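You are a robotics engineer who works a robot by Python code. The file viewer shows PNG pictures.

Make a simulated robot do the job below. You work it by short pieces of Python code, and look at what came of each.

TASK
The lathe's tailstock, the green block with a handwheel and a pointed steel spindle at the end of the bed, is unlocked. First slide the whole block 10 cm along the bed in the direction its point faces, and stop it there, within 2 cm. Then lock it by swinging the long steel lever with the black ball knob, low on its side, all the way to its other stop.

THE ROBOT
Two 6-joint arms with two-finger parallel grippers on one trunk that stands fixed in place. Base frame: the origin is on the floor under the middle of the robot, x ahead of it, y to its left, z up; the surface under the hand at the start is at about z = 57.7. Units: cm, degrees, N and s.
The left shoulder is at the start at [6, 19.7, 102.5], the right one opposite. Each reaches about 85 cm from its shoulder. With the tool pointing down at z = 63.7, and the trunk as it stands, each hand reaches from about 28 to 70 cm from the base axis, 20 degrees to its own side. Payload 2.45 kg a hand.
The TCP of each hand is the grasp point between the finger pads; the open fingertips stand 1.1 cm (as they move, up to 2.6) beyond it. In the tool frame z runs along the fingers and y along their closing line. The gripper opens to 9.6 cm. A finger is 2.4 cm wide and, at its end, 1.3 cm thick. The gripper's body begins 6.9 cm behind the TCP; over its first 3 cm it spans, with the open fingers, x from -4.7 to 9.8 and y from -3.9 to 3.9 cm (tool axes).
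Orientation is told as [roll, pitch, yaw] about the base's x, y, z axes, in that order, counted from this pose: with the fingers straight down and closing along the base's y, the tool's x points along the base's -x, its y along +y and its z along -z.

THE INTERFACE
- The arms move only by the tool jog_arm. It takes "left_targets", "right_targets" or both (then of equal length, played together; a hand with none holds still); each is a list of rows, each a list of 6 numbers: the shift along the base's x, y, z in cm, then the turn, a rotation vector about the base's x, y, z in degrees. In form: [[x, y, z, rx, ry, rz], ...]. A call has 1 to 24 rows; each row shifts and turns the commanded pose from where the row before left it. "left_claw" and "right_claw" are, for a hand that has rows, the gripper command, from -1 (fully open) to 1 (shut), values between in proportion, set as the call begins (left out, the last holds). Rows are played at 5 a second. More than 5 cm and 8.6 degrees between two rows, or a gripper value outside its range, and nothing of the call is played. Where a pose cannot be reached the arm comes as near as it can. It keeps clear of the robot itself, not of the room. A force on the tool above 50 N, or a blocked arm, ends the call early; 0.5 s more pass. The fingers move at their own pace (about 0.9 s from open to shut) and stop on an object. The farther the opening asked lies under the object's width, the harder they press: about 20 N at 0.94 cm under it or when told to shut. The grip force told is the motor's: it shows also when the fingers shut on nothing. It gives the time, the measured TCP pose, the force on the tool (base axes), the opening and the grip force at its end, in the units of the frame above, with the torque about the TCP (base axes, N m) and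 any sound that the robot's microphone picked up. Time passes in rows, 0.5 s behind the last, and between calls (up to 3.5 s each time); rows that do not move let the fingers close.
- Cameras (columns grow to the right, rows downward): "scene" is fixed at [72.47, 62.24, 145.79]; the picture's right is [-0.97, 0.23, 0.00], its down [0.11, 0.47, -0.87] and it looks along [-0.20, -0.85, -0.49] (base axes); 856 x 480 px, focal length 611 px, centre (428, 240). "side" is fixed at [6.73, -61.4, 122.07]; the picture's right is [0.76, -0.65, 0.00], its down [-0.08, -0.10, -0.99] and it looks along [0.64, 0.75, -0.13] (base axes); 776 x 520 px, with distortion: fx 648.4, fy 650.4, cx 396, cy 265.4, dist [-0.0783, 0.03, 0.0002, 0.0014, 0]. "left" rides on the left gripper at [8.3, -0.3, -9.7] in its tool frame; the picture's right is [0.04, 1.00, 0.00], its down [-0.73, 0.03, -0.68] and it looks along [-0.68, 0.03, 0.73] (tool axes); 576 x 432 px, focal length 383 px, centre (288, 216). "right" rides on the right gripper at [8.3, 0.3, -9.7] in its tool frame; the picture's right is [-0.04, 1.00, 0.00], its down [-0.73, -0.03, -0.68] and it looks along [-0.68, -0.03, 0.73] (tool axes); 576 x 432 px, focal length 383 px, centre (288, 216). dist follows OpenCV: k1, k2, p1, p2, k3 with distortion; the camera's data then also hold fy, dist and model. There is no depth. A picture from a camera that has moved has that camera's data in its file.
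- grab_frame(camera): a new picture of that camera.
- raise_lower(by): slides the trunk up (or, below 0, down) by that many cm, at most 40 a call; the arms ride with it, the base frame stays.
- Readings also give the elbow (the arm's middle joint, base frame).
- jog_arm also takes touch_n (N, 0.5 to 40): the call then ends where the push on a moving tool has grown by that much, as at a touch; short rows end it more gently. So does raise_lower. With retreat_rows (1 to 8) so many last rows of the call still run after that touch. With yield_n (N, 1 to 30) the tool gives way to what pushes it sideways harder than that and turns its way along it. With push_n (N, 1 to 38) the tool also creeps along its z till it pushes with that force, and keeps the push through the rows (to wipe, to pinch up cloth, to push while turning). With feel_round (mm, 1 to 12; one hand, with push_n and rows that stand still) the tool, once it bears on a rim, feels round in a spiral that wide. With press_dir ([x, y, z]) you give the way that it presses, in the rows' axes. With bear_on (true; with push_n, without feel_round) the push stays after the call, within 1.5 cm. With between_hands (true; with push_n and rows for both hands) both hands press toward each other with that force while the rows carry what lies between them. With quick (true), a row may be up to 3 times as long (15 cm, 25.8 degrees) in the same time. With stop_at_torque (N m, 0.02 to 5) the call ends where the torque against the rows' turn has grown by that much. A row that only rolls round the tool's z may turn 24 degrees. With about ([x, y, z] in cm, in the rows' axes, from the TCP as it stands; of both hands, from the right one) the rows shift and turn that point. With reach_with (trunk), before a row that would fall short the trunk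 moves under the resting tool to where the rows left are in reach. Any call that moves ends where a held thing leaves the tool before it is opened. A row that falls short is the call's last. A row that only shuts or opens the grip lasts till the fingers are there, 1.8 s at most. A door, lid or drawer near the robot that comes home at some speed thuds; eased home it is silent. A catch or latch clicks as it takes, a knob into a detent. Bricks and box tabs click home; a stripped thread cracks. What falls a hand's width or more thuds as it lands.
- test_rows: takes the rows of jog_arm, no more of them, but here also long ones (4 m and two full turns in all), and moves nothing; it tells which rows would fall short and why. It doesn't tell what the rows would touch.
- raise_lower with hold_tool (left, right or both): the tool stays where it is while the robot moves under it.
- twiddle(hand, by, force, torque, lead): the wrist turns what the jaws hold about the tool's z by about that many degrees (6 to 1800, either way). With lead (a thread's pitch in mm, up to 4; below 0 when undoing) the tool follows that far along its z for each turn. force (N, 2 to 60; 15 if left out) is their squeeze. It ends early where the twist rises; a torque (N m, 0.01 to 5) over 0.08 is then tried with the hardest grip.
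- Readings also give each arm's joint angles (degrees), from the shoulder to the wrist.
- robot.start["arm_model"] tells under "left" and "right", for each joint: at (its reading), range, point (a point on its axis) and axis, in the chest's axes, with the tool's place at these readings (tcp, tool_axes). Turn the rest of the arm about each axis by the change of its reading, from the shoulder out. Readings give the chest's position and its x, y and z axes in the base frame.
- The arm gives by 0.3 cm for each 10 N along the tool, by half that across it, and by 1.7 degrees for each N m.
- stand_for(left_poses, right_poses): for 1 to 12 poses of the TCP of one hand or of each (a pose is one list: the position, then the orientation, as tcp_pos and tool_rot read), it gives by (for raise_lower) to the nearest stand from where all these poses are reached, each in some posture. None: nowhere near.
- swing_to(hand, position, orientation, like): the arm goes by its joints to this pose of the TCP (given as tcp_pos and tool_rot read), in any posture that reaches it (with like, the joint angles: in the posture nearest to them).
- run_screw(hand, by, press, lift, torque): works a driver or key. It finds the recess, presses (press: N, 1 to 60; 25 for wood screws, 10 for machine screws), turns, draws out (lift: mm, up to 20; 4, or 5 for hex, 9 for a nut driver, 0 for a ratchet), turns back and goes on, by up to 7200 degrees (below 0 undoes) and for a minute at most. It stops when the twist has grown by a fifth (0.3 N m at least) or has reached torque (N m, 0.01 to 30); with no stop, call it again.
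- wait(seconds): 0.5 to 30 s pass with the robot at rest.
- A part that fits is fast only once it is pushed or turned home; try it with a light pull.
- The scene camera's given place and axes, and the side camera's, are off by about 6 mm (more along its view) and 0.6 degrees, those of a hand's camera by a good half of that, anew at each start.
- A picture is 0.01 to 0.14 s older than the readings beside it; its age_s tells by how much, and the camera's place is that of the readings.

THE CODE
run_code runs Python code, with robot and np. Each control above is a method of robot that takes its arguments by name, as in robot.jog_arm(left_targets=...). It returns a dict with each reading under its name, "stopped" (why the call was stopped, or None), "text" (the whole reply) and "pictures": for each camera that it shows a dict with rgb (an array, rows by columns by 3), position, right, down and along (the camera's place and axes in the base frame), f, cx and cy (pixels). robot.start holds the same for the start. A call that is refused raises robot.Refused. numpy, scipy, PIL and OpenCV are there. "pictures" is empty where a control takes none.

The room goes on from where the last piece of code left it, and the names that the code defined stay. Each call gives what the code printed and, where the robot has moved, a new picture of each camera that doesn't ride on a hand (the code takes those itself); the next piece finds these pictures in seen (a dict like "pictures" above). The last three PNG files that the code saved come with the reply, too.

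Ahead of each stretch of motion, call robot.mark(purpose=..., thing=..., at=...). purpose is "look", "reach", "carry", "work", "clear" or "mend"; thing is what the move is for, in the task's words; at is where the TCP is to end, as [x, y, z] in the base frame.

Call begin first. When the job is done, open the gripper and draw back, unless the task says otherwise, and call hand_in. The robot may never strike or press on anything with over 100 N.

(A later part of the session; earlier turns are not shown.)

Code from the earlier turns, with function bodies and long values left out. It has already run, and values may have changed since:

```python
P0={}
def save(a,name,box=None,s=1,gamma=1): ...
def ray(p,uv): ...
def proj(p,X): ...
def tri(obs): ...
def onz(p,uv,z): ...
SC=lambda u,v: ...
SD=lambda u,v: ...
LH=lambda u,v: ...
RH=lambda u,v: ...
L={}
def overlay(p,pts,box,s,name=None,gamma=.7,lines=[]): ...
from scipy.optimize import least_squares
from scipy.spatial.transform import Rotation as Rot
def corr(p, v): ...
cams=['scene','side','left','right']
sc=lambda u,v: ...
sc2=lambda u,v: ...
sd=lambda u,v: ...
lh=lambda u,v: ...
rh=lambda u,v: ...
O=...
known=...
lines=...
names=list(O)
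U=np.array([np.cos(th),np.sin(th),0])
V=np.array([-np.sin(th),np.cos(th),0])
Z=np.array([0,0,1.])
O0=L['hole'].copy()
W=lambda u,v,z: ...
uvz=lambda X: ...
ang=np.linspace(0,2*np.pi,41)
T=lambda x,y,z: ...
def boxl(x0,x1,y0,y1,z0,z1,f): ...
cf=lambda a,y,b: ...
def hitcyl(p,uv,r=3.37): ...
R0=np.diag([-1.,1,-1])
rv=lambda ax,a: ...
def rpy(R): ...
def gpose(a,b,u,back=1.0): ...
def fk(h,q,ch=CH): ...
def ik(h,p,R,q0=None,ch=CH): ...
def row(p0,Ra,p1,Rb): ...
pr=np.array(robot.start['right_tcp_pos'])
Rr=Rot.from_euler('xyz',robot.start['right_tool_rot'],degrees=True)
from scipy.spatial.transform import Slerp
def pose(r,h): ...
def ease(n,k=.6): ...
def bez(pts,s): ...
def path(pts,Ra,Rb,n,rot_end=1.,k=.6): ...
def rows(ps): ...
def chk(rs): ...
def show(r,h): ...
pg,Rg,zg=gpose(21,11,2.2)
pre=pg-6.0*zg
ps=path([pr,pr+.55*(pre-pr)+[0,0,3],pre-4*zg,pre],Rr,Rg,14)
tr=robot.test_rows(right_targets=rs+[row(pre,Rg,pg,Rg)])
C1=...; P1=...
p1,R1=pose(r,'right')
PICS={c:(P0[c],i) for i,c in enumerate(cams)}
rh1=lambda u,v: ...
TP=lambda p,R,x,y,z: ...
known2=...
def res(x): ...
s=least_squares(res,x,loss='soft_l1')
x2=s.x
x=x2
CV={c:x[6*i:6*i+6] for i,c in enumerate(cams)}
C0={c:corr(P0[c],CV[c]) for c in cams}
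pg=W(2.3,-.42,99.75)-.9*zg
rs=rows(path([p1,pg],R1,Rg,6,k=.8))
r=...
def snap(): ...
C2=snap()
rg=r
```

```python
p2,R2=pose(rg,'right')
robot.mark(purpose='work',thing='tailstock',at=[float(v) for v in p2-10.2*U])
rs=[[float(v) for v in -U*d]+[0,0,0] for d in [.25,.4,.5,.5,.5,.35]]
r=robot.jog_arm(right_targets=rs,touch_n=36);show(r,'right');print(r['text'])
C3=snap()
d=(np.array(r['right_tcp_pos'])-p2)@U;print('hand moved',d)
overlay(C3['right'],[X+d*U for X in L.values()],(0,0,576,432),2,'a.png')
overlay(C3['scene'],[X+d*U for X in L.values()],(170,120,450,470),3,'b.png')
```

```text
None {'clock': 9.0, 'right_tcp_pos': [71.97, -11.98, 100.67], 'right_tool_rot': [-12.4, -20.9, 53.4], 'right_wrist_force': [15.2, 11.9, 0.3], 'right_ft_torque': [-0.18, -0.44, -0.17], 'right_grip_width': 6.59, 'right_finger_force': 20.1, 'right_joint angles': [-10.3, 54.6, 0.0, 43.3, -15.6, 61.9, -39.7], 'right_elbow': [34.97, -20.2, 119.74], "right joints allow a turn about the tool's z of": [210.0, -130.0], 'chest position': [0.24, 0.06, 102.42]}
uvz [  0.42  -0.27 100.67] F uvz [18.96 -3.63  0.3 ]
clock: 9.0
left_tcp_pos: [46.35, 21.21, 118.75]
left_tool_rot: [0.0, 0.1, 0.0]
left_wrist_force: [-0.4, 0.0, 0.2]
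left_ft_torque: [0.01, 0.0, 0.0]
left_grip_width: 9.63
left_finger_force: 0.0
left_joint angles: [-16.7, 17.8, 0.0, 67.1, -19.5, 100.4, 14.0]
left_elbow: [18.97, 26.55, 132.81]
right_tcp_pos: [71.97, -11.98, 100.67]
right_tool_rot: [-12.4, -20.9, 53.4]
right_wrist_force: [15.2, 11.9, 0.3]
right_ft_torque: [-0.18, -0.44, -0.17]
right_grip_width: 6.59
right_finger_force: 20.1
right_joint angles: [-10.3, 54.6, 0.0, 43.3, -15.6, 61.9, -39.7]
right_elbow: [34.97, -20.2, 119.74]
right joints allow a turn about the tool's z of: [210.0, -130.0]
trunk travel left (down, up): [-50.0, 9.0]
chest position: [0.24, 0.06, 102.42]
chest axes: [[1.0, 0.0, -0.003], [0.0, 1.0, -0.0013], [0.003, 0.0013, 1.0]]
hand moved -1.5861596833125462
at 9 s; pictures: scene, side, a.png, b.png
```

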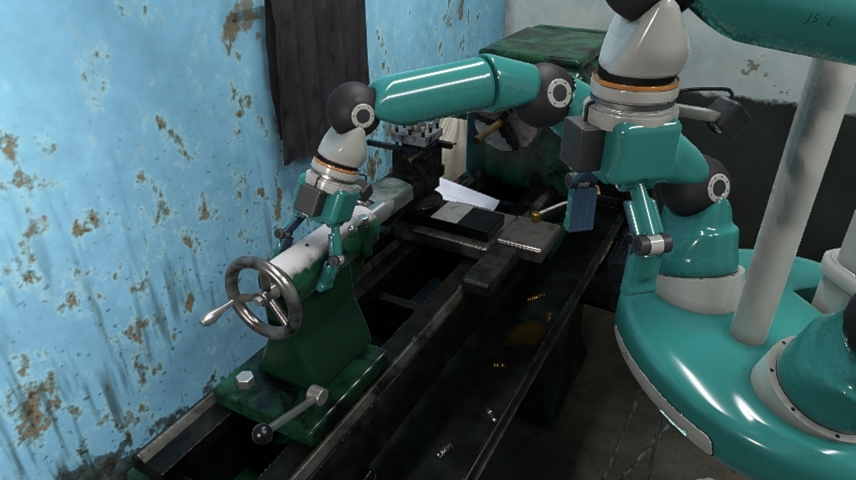

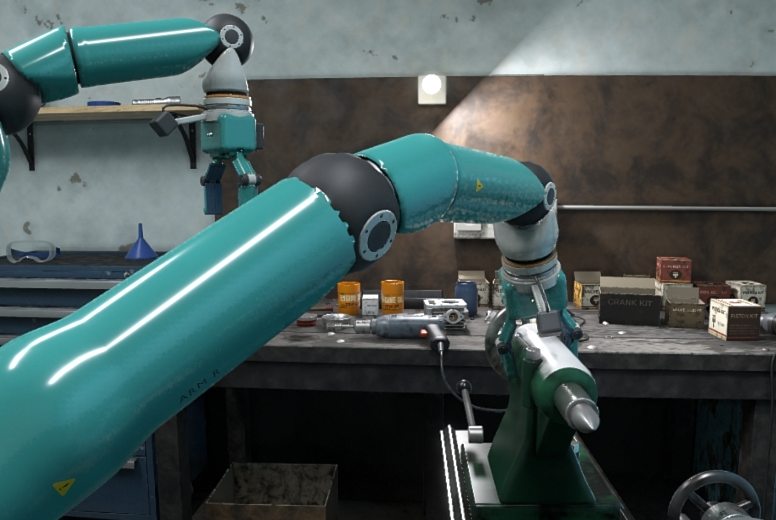

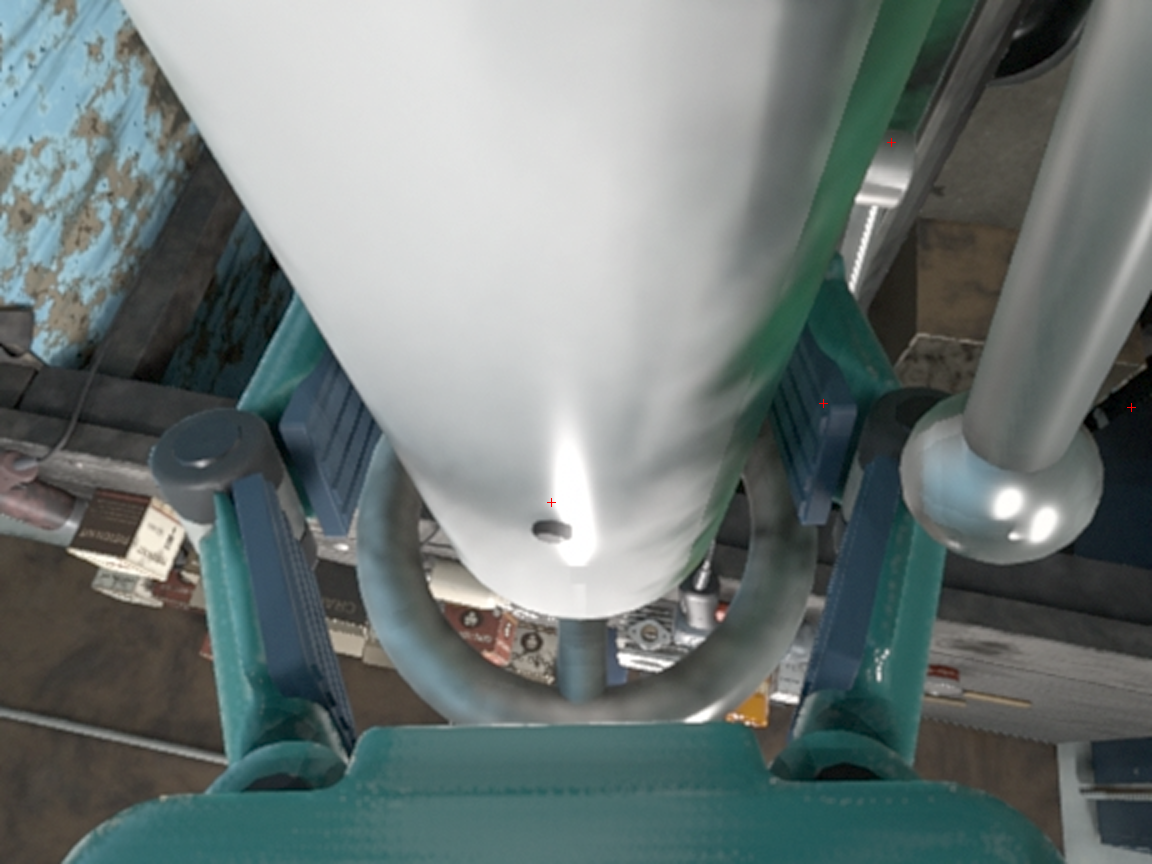

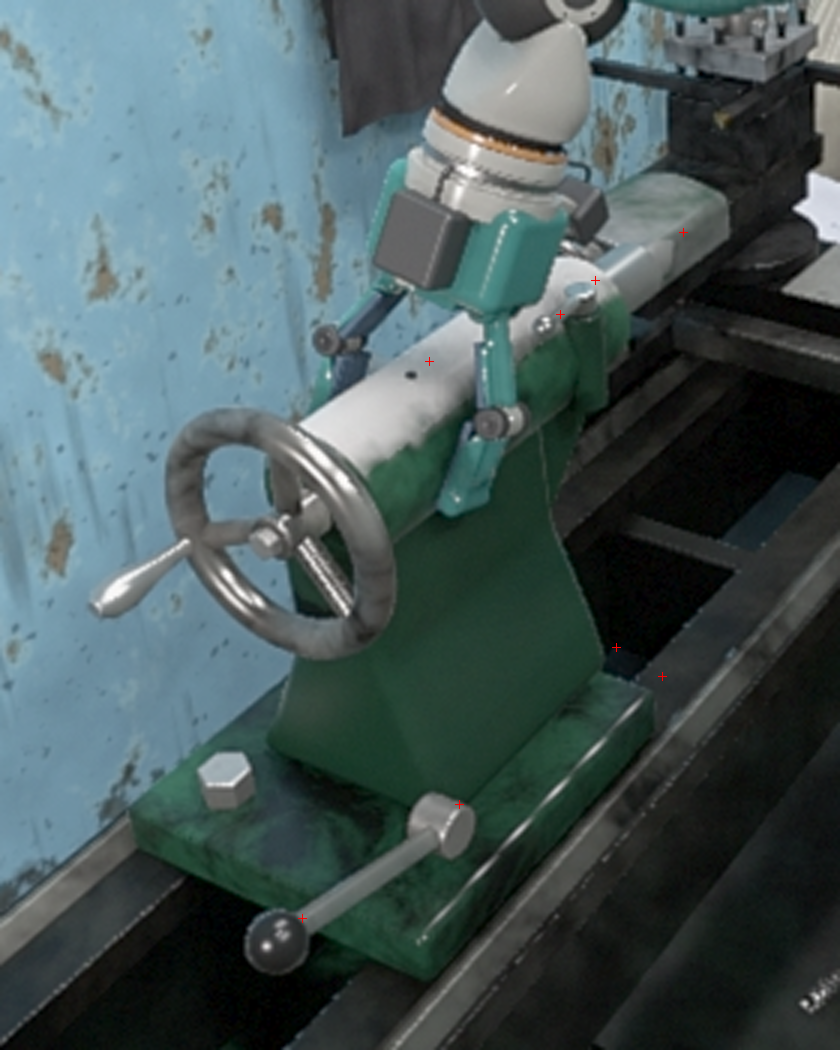

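```python
r3=r
def onv(p,uv,v):
    o,d=ray(p,uv);return o+d*(v-(o-O0)@V)/(d@V)
def onu(p,uv,u):
    o,d=ray(p,uv);return o+d*(u-(o-O0)@U)/(d@U)
X,e=tri([(C0['side'],sd(315,705)[1]),(C0['right'],rh(1160,510)[1])]);print('rear base corner',uvz(X),e)
print('far base corner',uvz(onz(C0['scene'],sc(515,828)[1],83.5)))
for q in[(315,705),(345,610),(385,520),(400,460),(405,400),(405,340)]:
    print('side sil',q,[uvz(onu(C0['side'],sd(*q)[1],u)) for u in(4,6)])
for q in[(515,828),(535,765),(552,715),(556,670),(545,610)]:
    print('far edge',q,[uvz(onv(C0['scene'],sc(*q)[1],v)) for v in(-5.8,-4.5,-3.4)])
for q in[(1160,510),(1156,600),(1150,690),(1160,750),(1175,800)]:
    print('near edge',q,[uvz(onv(C0['right'],rh(*q)[1],v)) for v in(5.2,4,2.8)])
save(P0['scene']['rgb'],'a.png',(235,290,365,420),9,.45)
```

```text
rear base corner [ 6.71  5.32 83.93] [array([-0.76,  0.22]), array([-0.52,  0.58])]
far base corner [ 6.39 -6.23 83.5 ]
side sil (315, 705) [array([ 4.  ,  5.57, 85.14]), array([ 6.  ,  5.31, 84.27])]
side sil (345, 610) [array([ 4.  ,  4.61, 88.52]), array([ 6.  ,  4.33, 87.73])]
side sil (385, 520) [array([ 4.  ,  3.33, 91.68]), array([ 6.  ,  3.01, 90.96])]
side sil (400, 460) [array([ 4.  ,  2.87, 93.76]), array([ 6.  ,  2.54, 93.09])]
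side sil (405, 400) [array([ 4.  ,  2.74, 95.83]), array([ 6.  ,  2.42, 95.21])]
side sil (405, 340) [array([ 4.  ,  2.78, 97.88]), array([ 6.  ,  2.46, 97.31])]
far edge (515, 828) [array([ 6.78, -5.8 , 83.99]), array([ 7.98, -4.5 , 85.47]), array([ 8.99, -3.4 , 86.71])]
far edge (535, 765) [array([ 5.32, -5.8 , 85.92]), array([ 6.55, -4.5 , 87.35]), array([ 7.59, -3.4 , 88.56])]
far edge (552, 715) [array([ 4.1 , -5.8 , 87.41]), array([ 5.36, -4.5 , 88.8 ]), array([ 6.43, -3.4 , 89.98])]
far edge (556, 670) [array([ 3.57, -5.8 , 89.15]), array([ 4.84, -4.5 , 90.5 ]), array([ 5.91, -3.4 , 91.64])]
far edge (545, 610) [array([ 3.66, -5.8 , 91.96]), array([ 4.92, -4.5 , 93.24]), array([ 6.  , -3.4 , 94.33])]
near edge (1160, 510) [array([ 7.31,  5.2 , 83.13]), array([10.45,  4.  , 79.11]), array([13.6 ,  2.8 , 75.09])]
near edge (1156, 600) [array([ 3.86,  5.2 , 91.19]), array([ 6.71,  4.  , 87.85]), array([ 9.57,  2.8 , 84.51])]
near edge (1150, 690) [array([ 1.06,  5.2 , 97.53]), array([ 3.68,  4.  , 94.72]), array([ 6.29,  2.8 , 91.92])]
near edge (1160, 750) [array([  0.33,   5.2 , 100.5 ]), array([ 2.89,  4.  , 97.94]), array([ 5.44,  2.8 , 95.39])]
near edge (1175, 800) [array([  0.16,   5.2 , 102.51]), array([  2.7 ,   4.  , 100.13]), array([ 5.24,  2.8 , 97.75])]
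at 9 s; pictures: a.png
```

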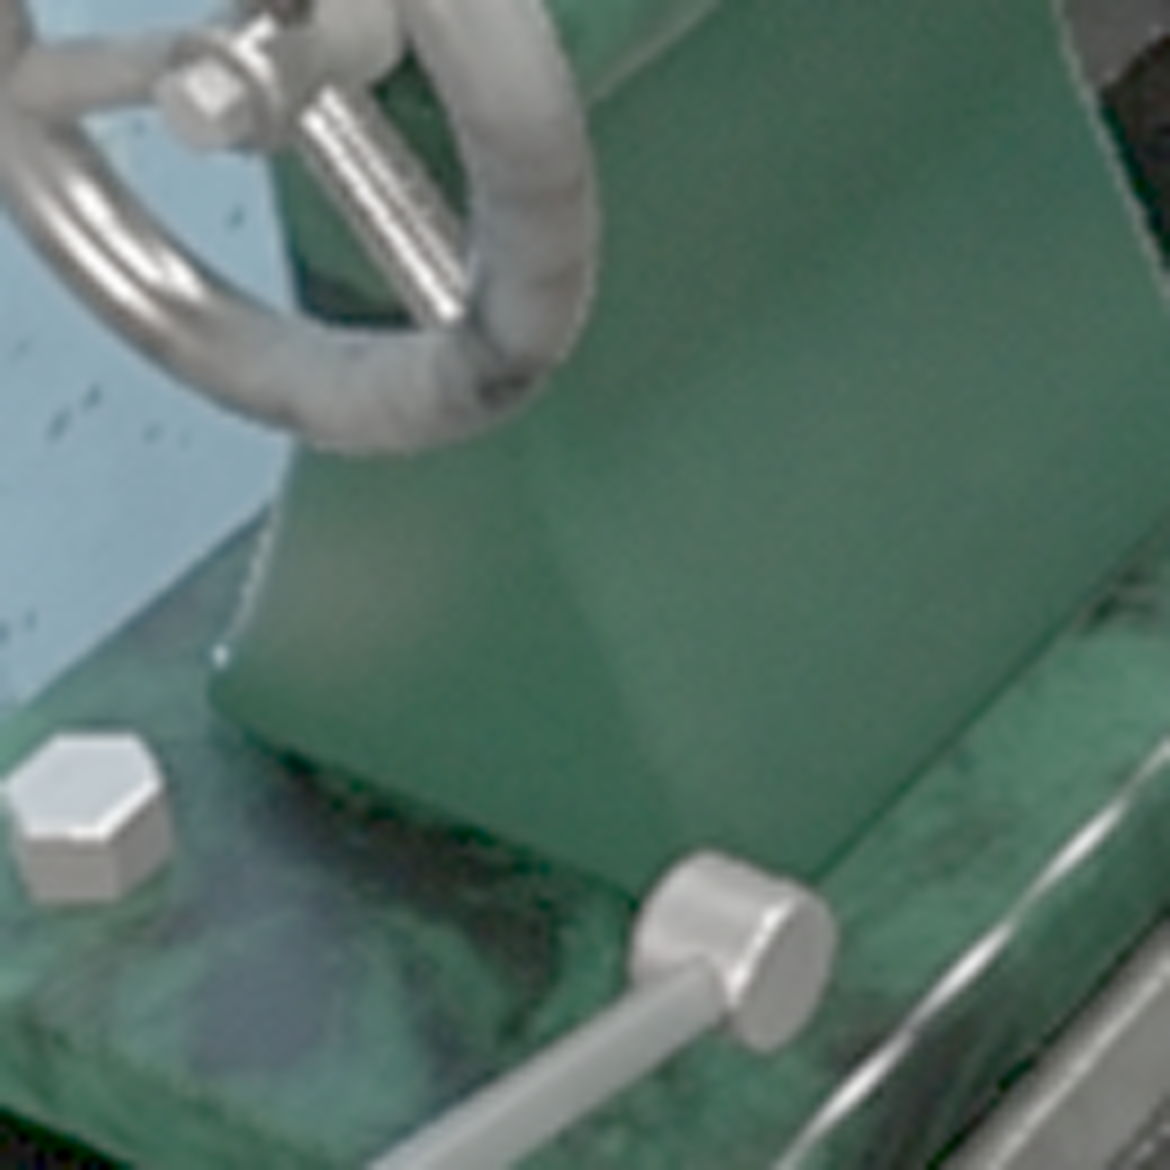

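```python
def lpose(gam,dl,roll=0):
    z=-np.cos(np.radians(dl))*(np.cos(np.radians(gam))*V+np.sin(np.radians(gam))*U)-np.sin(np.radians(dl))*Z
    xx=-(np.cos(np.radians(roll))*U+np.sin(np.radians(roll))*Z);xx=xx-(xx@z)*z;xx/=np.linalg.norm(xx)
    M=np.array([xx,np.cross(z,xx),z]).T
    return Rot.from_matrix(M@R0),z
Rp,zp=lpose(12,18)
tipc=W(7.15,.3,90.1)
pp=tipc-2.6*zp
ppre=pp+1.3*U-8.5*zp
pl,Rl=pose(r3,'left')
print(uvz(pl),uvz(ppre),ppre,rpy(Rp),np.degrees((Rp*Rl.inv()).magnitude()))
ps=path([pl,pl+.4*(ppre-pl)+[0,0,1],ppre-6*zp,ppre],Rl,Rp,18,k=.5)
rsL=rows(ps);chk(rsL)
q=None
for p,R in ps[::2]+[(pp+1.3*U,Rp),(pp,Rp),(pp-10*U,Rp)]:
    q,e=ik('left',p,R,q);print(uvz(p),q,round(e,2),'elbow',fk('left',q)[2][3])
for phi in[17,45,75,100,120]:
    R,z=lpose(0,0,phi);p=W(9.3-10+11.5*np.cos(np.radians(phi)),9,86.3+11.5*np.sin(np.radians(phi)))
    q,e=ik('left',p,R,q);print(phi,q,round(e,2))
ex=[row(ppre,Rp,pp+1.3*U,Rp),row(pp+1.3*U,Rp,pp,Rp),list(-10*U)+[0,0,0]]
print(robot.test_rows(left_targets=rsL+ex,right_targets=[[0]*6]*(len(rsL)+2)+[list(-10*U)+[0,0,0]])['text'])
```

```text
[  8.57  40.85 118.75] [10.64 10.63 93.53] [70.49  2.89 93.53] [-71.96   3.57  38.05] 81.33273719722385
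max step 3.1567319174844477 5.634160807215108
[  8.57  40.85 118.75] [-16.27  18.6    0.    66.66 -19.49 100.12  13.75] 0.0 elbow [ 19.4   26.6  132.66]
[  8.78  38.21 116.69] [-14.33  20.26   0.    67.99 -14.91  93.9   15.88] 0.0 elbow [ 20.38  26.68 132.18]
[  9.13  34.53 113.62] [-11.63  22.71   0.    70.5   -8.69  84.37  17.71] 0.0 elbow [ 21.79  26.85 131.41]
[  9.6   30.18 109.76] [-8.53 26.16  0.   73.81 -0.97 72.28 17.9 ] 0.0 elbow [ 23.67  27.07 130.24]
[ 10.12  25.57 105.53] [-5.44 30.82  0.   77.01  8.98 59.21 14.98] 0.0 elbow [ 26.03  27.24 128.52]
[ 10.58  21.13 101.43] [-2.78 36.56  0.   79.25 22.67 47.36  7.4 ] 0.0 elbow [ 28.69  27.26 126.22]
[10.88 17.23 97.99] [-0.82 42.72  0.   80.28 41.14 39.08 -5.68] 0.0 elbow [ 31.25  27.07 123.54]
[10.96 14.14 95.54] [  0.33  48.37   0.    80.5   62.13  35.65 -21.8 ] 0.0 elbow [ 33.31  26.67 120.92]
[10.85 11.95 94.12] [  0.78  52.74   0.    80.53  80.25  36.13 -35.69] 0.0 elbow [ 34.72  26.15 118.82]
[10.64 10.63 93.53] [  0.79  55.49   0.    80.71  92.25  38.08 -44.5 ] 0.0 elbow [ 35.53  25.68 117.5 ]
[ 8.96  2.72 90.9 ] [ -4.49  69.32   0.    59.87  86.17  34.28 -32.54] 0.0 elbow [ 38.41  20.32 111.43]
[ 7.66  2.72 90.9 ] [ -5.49  68.27   0.    63.14  90.09  33.44 -36.48] 0.0 elbow [ 38.2   20.   112.18]
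[-2.34  2.72 90.9 ] [-14.18  63.73   0.    81.25 119.9   31.28 -63.9 ] 0.0 elbow [ 36.56  16.52 116.15]
17 [   1.16   66.67    0.     84.9   130.69   56.54 -100.61] 0.0
45 [  -3.27   59.45    0.     92.86  135.93   55.54 -130.98] 0.0
75 [  -9.58   54.7     0.    101.39  144.65   56.68 -166.43] 0.0
100 [ -11.07   52.7     0.     98.2   129.76   48.62 -172.  ] 5.1
120 [ -13.83   51.93    0.     92.89  112.8    37.79 -172.  ] 9.23
every row is in reach
at 9 s; pictures: scene, side
```

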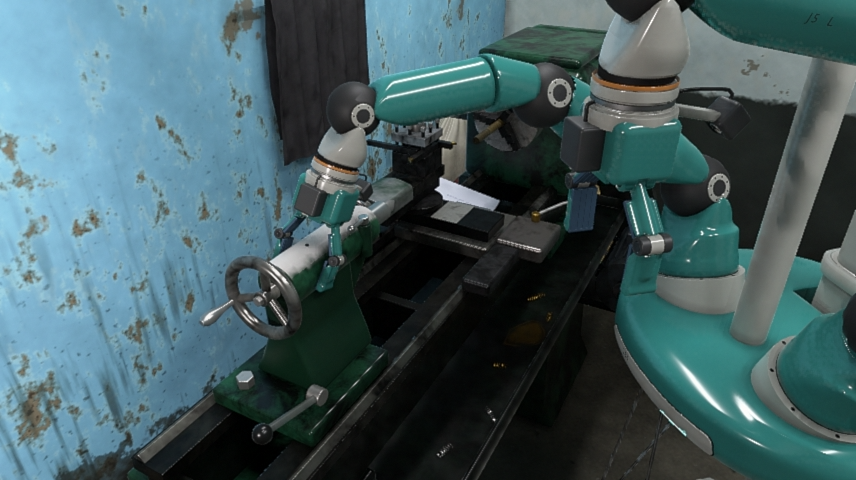

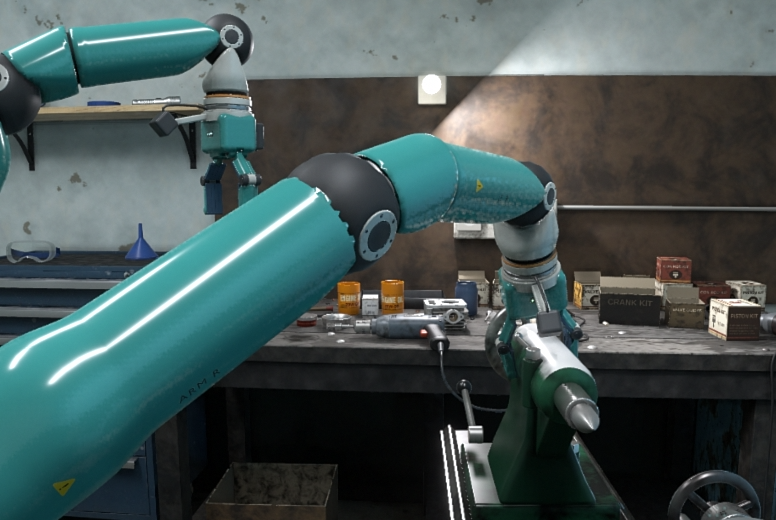

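```python
robot.mark(purpose='reach',thing='tailstock',at=[float(v) for v in ppre])
r=robot.jog_arm(left_targets=rsL,left_claw=1);show(r,'left');show(r,'right');r4=r
C4=snap()
def colmodel(du):
    e=[(6.7,5.5,83.6),(6.4,4.3,88),(6.1,3.3,91),(5.8,2.8,93.5),(5.5,2.7,96)]
    return [[W(u+du,-.3+s*w,z) for u,w,z in e] for s in(1,-1)]+[[W(9.8+du,-.3+6.1*np.cos(t),99.75+6.1*np.sin(t)) for t in ang]]
pts=[X-.2*U for X in L.values()]+[tipc-1.2*U]
overlay(C4['left'],pts,(0,0,576,432),2,'a.png',.55,colmodel(-.2))
overlay(C4['scene'],pts,(170,160,500,470),3,'b.png',.6,colmodel(-.2))
overlay(C4['side'],pts,(380,270,650,520),3,'c.png',.6,colmodel(-.2))
```

```text
None {'clock': 13.8, 'left_tcp_pos': [70.01, 2.75, 93.75], 'left_tool_rot': [-72.0, 3.7, 38.0], 'left_wrist_force': [0.2, 0.1, -0.5], 'left_ft_torque': [0.0, 0.0, 0.01], 'left_grip_width': 0.02, 'left_finger_force': 16.3, 'left_joint angles': [0.4, 53.8, 0.0, 83.1, 93.5, 38.0, -45.8], 'left_elbow': [35.16, 25.39, 118.48], "left joints allow a turn about the tool's z of": [120.0, -220.0], 'chest position': [0.22, 0.05, 102.42]}
uvz [10.23 10.89 93.75] F uvz [ 0.21 -0.08 -0.5 ]
None {'clock': 13.8, 'right_tcp_pos': [72.01, -12.12, 100.62], 'right_tool_rot': [-12.4, -20.9, 53.3], 'right_wrist_force': [14.5, 10.6, -0.8], 'right_ft_torque': [-0.16, -0.46, -0.18], 'right_grip_width': 6.65, 'right_finger_force': 19.4, 'right_joint angles': [-10.3, 54.5, 0.0, 43.6, -15.6, 61.9, -39.7], 'right_elbow': [34.47, -20.51, 119.74], 'chest position': [0.22, 0.05, 102.42]}
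uvz [  0.34  -0.39 100.62] F uvz [17.52 -3.95 -0.8 ]
at 14 s; pictures: scene, side, a.png, b.png, c.png
```

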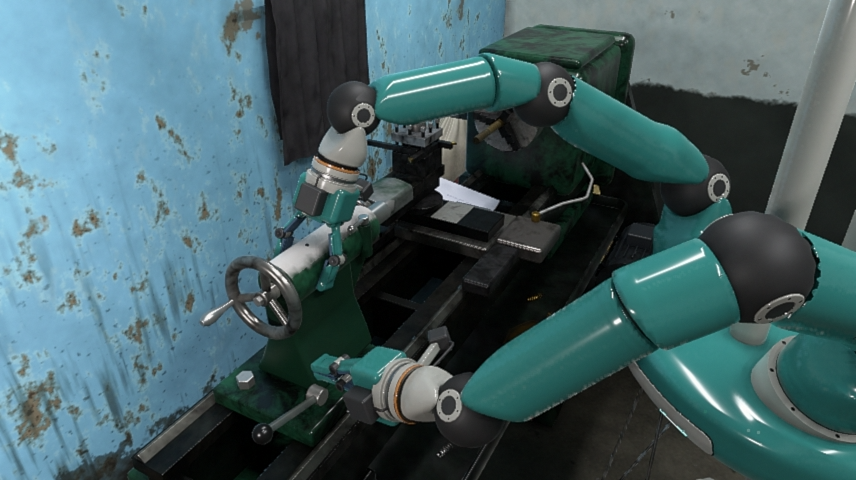

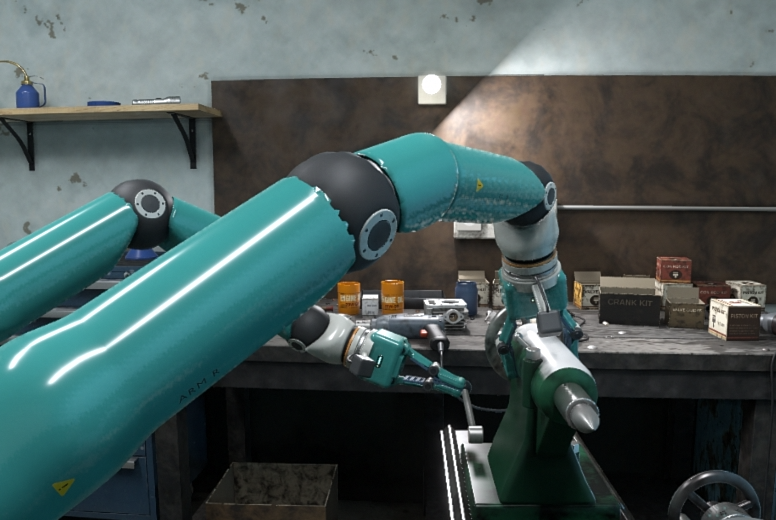

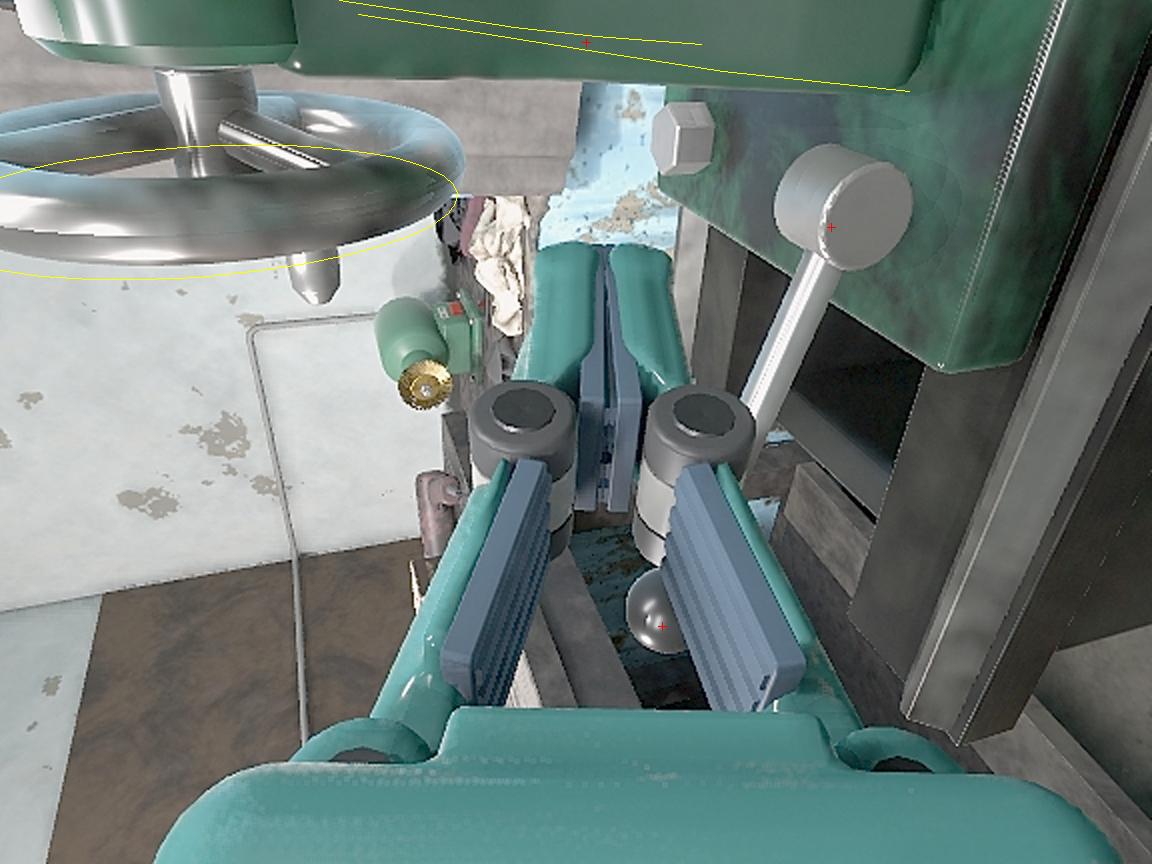

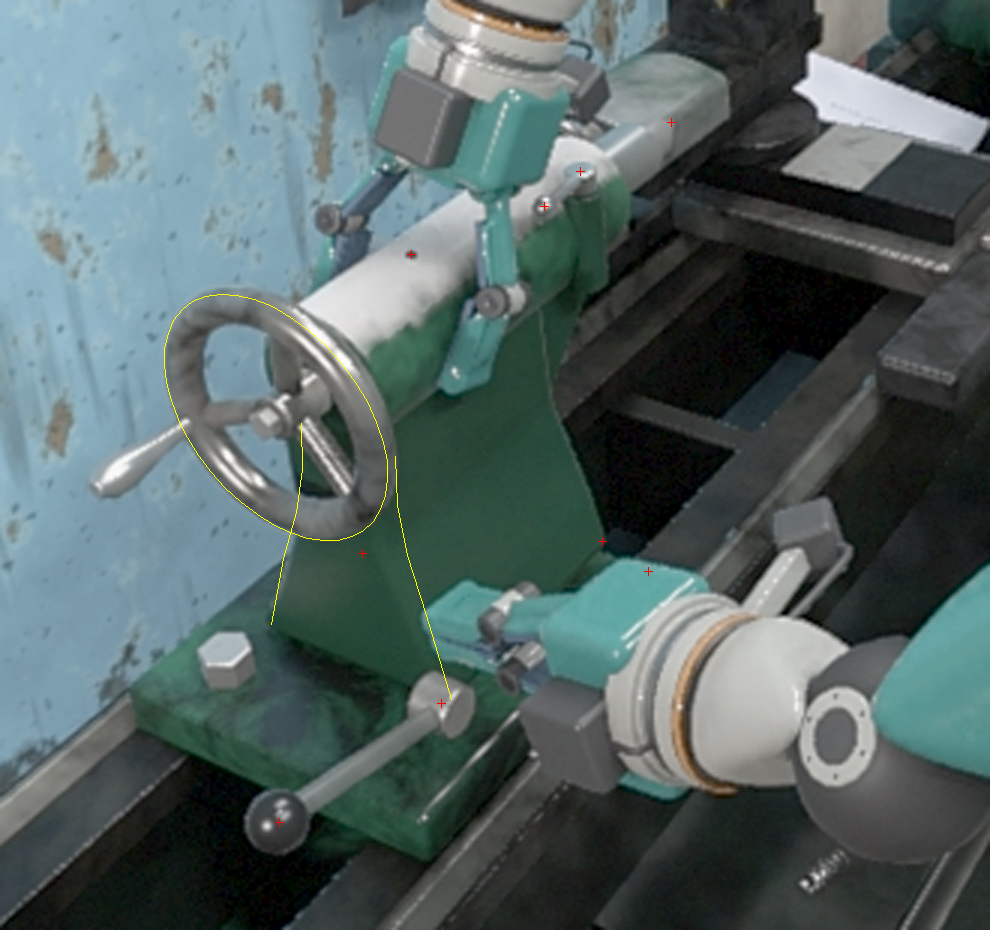

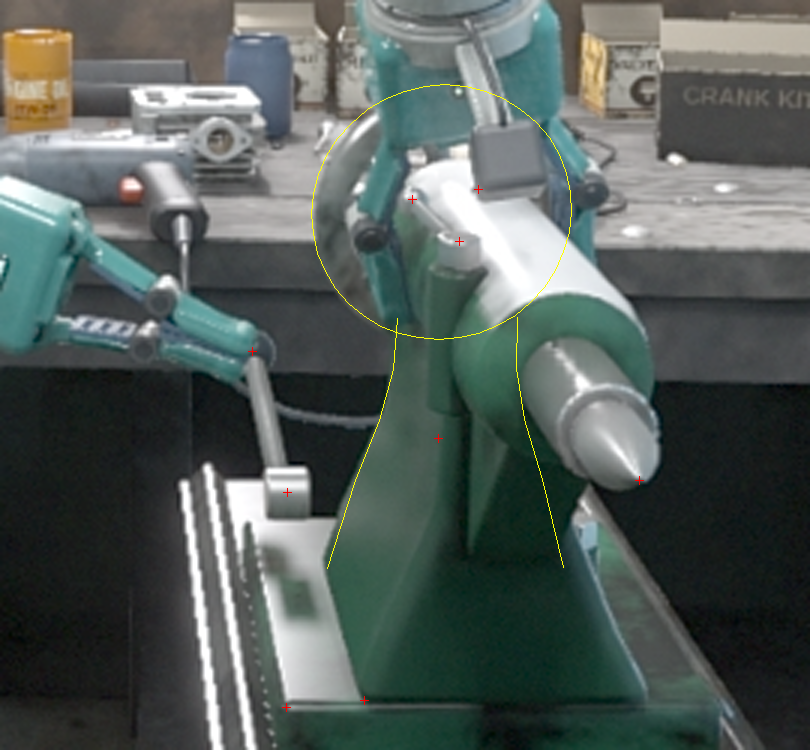

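```python
print('edge',uvz(onv(C4['left'],(586/2,80/2),3.2)),'hub face',uvz(onv(C4['left'],(866/2,217/2),7.9)),'ball',uvz(onv(C4['left'],(659/2,611/2),7.57)))
p4,R4=pose(r4,'left')
pin=pp+1.7*U
rs=rows(path([p4,p4+.6*(pin-p4)+.3*U,pin],R4,Rp,7,k=.7));chk(rs)
robot.mark(purpose='reach',thing='tailstock',at=[float(v) for v in pp+.5*U])
r=robot.jog_arm(left_targets=rs);show(r,'left')
if r['stopped'] is None and np.linalg.norm(r['left_wrist_force'])<3:
    r=robot.jog_arm(left_targets=[[float(v) for v in -.25*U]+[0,0,0]]*9,touch_n=3);show(r,'left');show(r,'right')
r5=r;C5=snap()
overlay(C5['left'],pts,(0,0,576,432),2,'a.png',.55)
overlay(C5['scene'],pts,(170,160,500,470),3,'b.png',.6)
overlay(C5['side'],pts,(380,270,650,520),3,'c.png',.6)
```

```text
edge [ 6.5   3.2  91.09] hub face [ 8.61  7.9  86.26] ball [19.52  7.57 89.84]
max step 1.6742272218954328 0.026632444440359556
None {'clock': 15.7, 'left_tcp_pos': [75.74, -3.33, 90.91], 'left_tool_rot': [-72.0, 3.7, 37.9], 'left_wrist_force': [-0.4, 0.4, 0.7], 'left_ft_torque': [0.0, -0.04, 0.02], 'left_grip_width': 0.02, 'left_finger_force': 16.6, 'left_joint angles': [-4.4, 68.8, 0.0, 59.9, 85.5, 34.5, -31.8], 'left_elbow': [38.38, 20.37, 111.37], "left joints allow a turn about the tool's z of": [140.0, -200.0], 'chest position': [0.22, 0.05, 102.42]}
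uvz [ 9.41  2.58 90.91] F uvz [0.04 0.56 0.7 ]
stopped in row 6 (left hand): the force on the tool changed by as much as was asked; the commanded pose now lies on the row's line, as far along as the tool got {'clock': 17.4, 'left_tcp_pos': [75.07, -3.92, 90.98], 'left_tool_rot': [-72.0, 3.5, 38.3], 'left_wrist_force': [2.4, 1.7, -0.3], 'left_ft_torque': [0.07, -0.02, 0.1], 'left_grip_width': 0.02, 'left_finger_force': 14.1, 'left_joint angles': [-5.1, 67.9, 0.0, 62.5, 88.6, 33.5, -35.0], 'left_elbow': [38.36, 20.34, 112.07], "left joints allow a turn about the tool's z of": [130.0, -200.0], 'chest position': [0.21, -0.03, 102.42]}
uvz [ 8.53  2.69 90.98] F uvz [ 2.86 -0.69 -0.3 ]
stopped in row 6 (left hand): the force on the tool changed by as much as was asked; the commanded pose now lies on the row's line, as far along as the tool got {'clock': 17.4, 'right_tcp_pos': [71.98, -12.15, 100.64], 'right_tool_rot': [-12.4, -20.8, 53.3], 'right_wrist_force': [1.2, 0.8, -0.1], 'right_ft_torque': [0.01, 0.1, 0.08], 'right_grip_width': 6.59, 'right_finger_force': 19.0, 'right_joint angles': [-10.4, 54.8, 0.0, 42.9, -15.7, 62.3, -39.6], 'right_elbow': [35.14, -20.29, 119.42], 'chest position': [0.21, -0.03, 102.42]}
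uvz [  0.3   -0.39 100.64] F uvz [ 1.39 -0.38 -0.1 ]
at 17 s; pictures: scene, side, a.png, b.png, c.png
```

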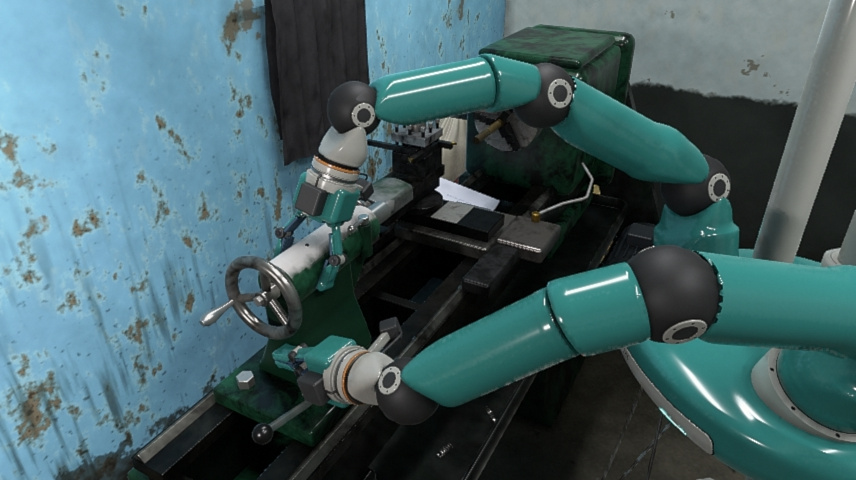

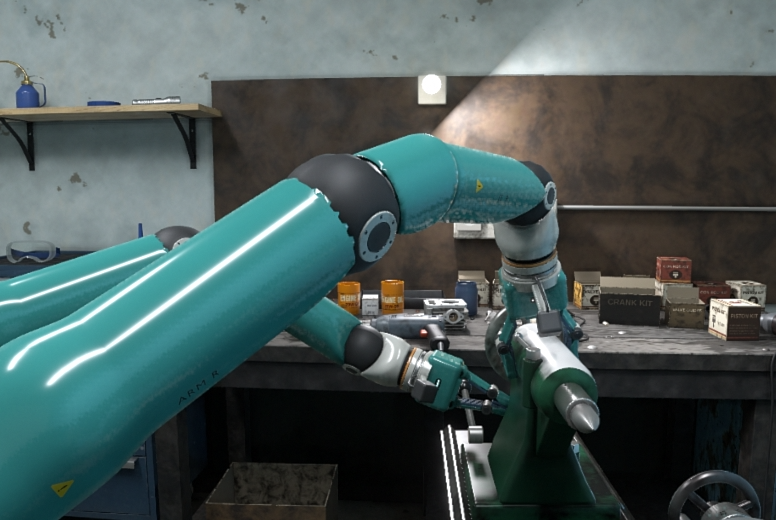

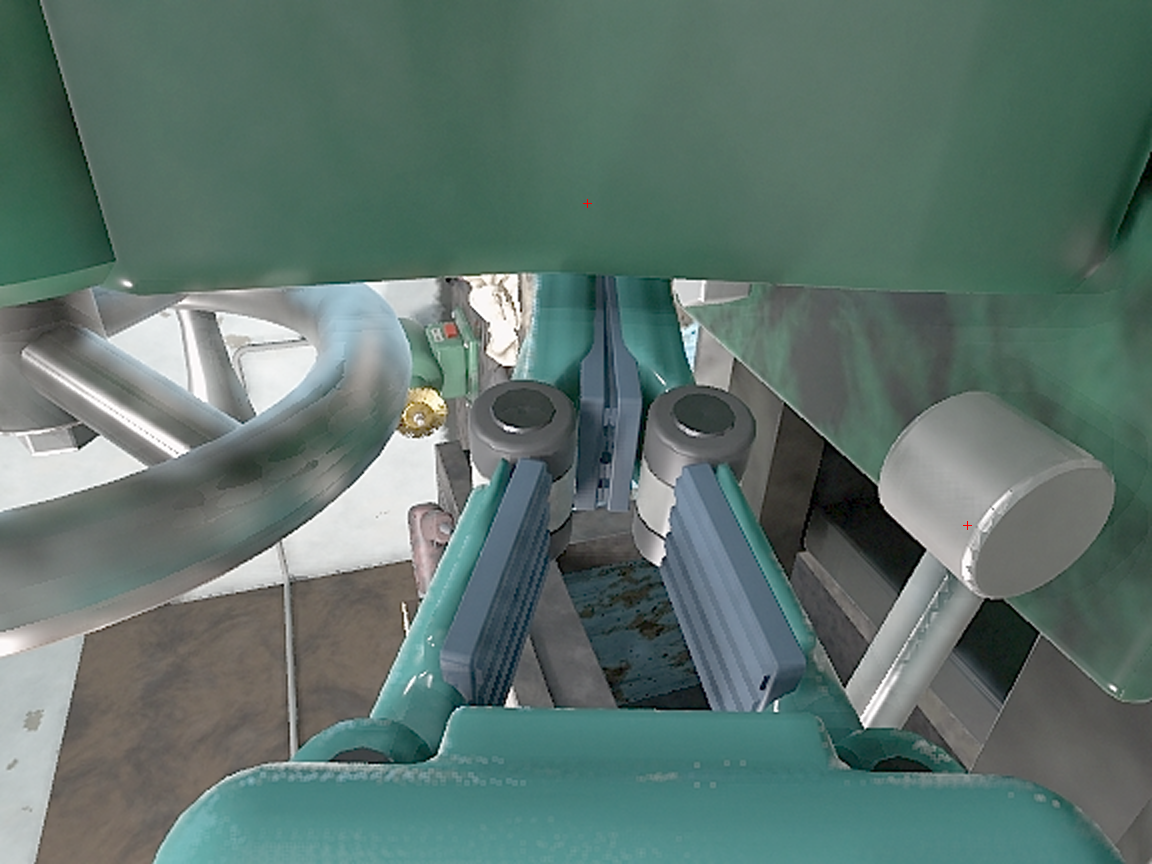

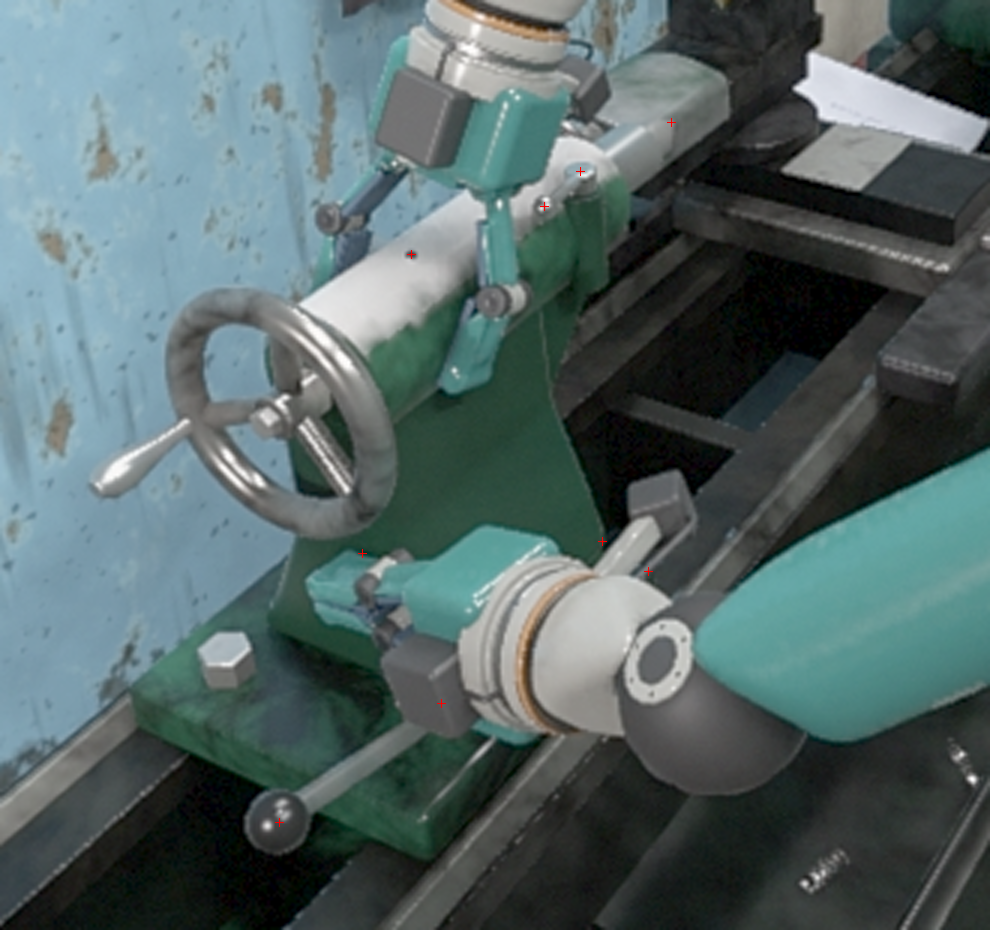

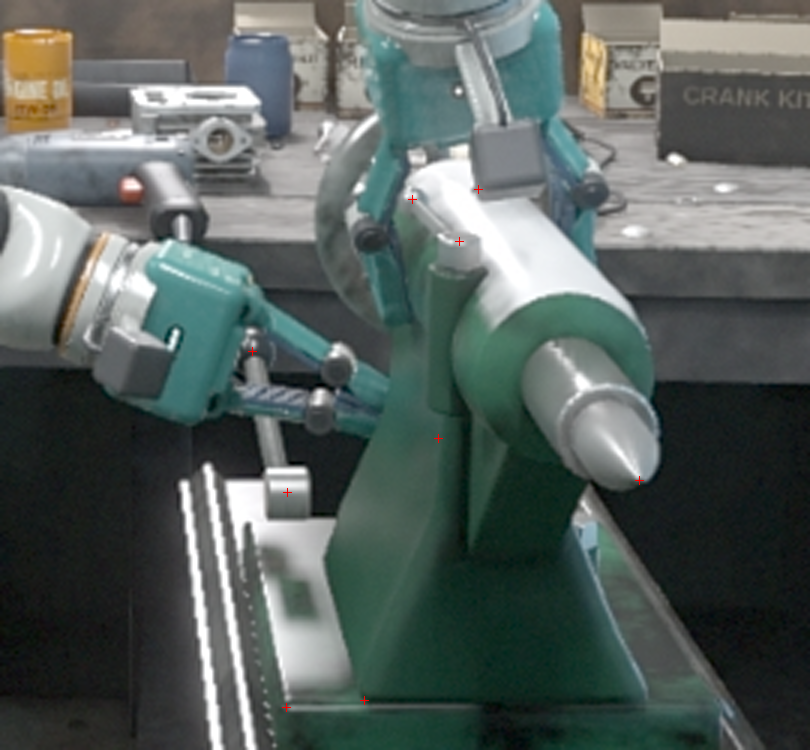

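```python
p5l,R5l=pose(r5,'left');p5r,R5r=pose(r5,'right')
st=np.diff(ease(24,.25))
rl=[[float(v) for v in -U*d*10.4]+[0,0,0] for d in st]
lead=np.r_[.1,.1,.1,np.zeros(21)]
rr=[[float(v) for v in -U*(d*10.4-l)]+[0,0,0] for d,l in zip(st,lead)]
robot.mark(purpose='work',thing='tailstock',at=[float(v) for v in p5l-9.8*U])
r=robot.jog_arm(left_targets=rl,right_targets=rr,touch_n=38);show(r,'left');show(r,'right')
r6=r;C6=snap()
dl=(pose(r,'left')[0]-p5l)@U;print('left moved',dl,'right moved',(pose(r,'right')[0]-p5r)@U)
pts=[X-10*U for X in L.values()]
overlay(C6['left'],pts,(0,0,576,432),2,'a.png',.55)
overlay(C6['scene'],pts,(200,130,530,440),3,'b.png',.6)
overlay(C6['side'],pts,(400,270,680,520),3,'c.png',.6)
```

```text
None {'clock': 22.6, 'left_tcp_pos': [68.54, -11.21, 91.18], 'left_tool_rot': [-71.9, 3.5, 39.1], 'left_wrist_force': [8.5, 10.2, -0.3], 'left_ft_torque': [0.15, -0.07, 0.24], 'left_grip_width': 0.02, 'left_finger_force': 13.7, 'left_joint angles': [-13.8, 62.8, 0.0, 81.7, 120.6, 30.7, -64.4], 'left_elbow': [36.43, 16.85, 116.48], "left joints allow a turn about the tool's z of": [110.0, -230.0], 'chest position': [0.23, 0.16, 102.25]}
uvz [-1.26  2.82 91.18] F uvz [13.27  0.3  -0.3 ]
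None {'clock': 22.6, 'right_tcp_pos': [65.44, -19.44, 100.81], 'right_tool_rot': [-12.9, -21.1, 53.1], 'right_wrist_force': [5.2, 4.8, -0.4], 'right_ft_torque': [0.08, -0.03, -0.05], 'right_grip_width': 6.59, 'right_finger_force': 19.5, 'right_joint angles': [-4.0, 36.1, 0.0, 74.0, -15.6, 48.2, -42.7], 'right_elbow': [28.61, -26.91, 126.43], "right joints allow a turn about the tool's z of": [210.0, -130.0], 'chest position': [0.23, 0.16, 102.25]}
uvz [ -9.5   -0.26 100.81] F uvz [ 7.04 -0.76 -0.4 ]
left moved -9.786171476320249 right moved -9.792747242342573
at 23 s; pictures: scene, side, a.png, b.png, c.png
```

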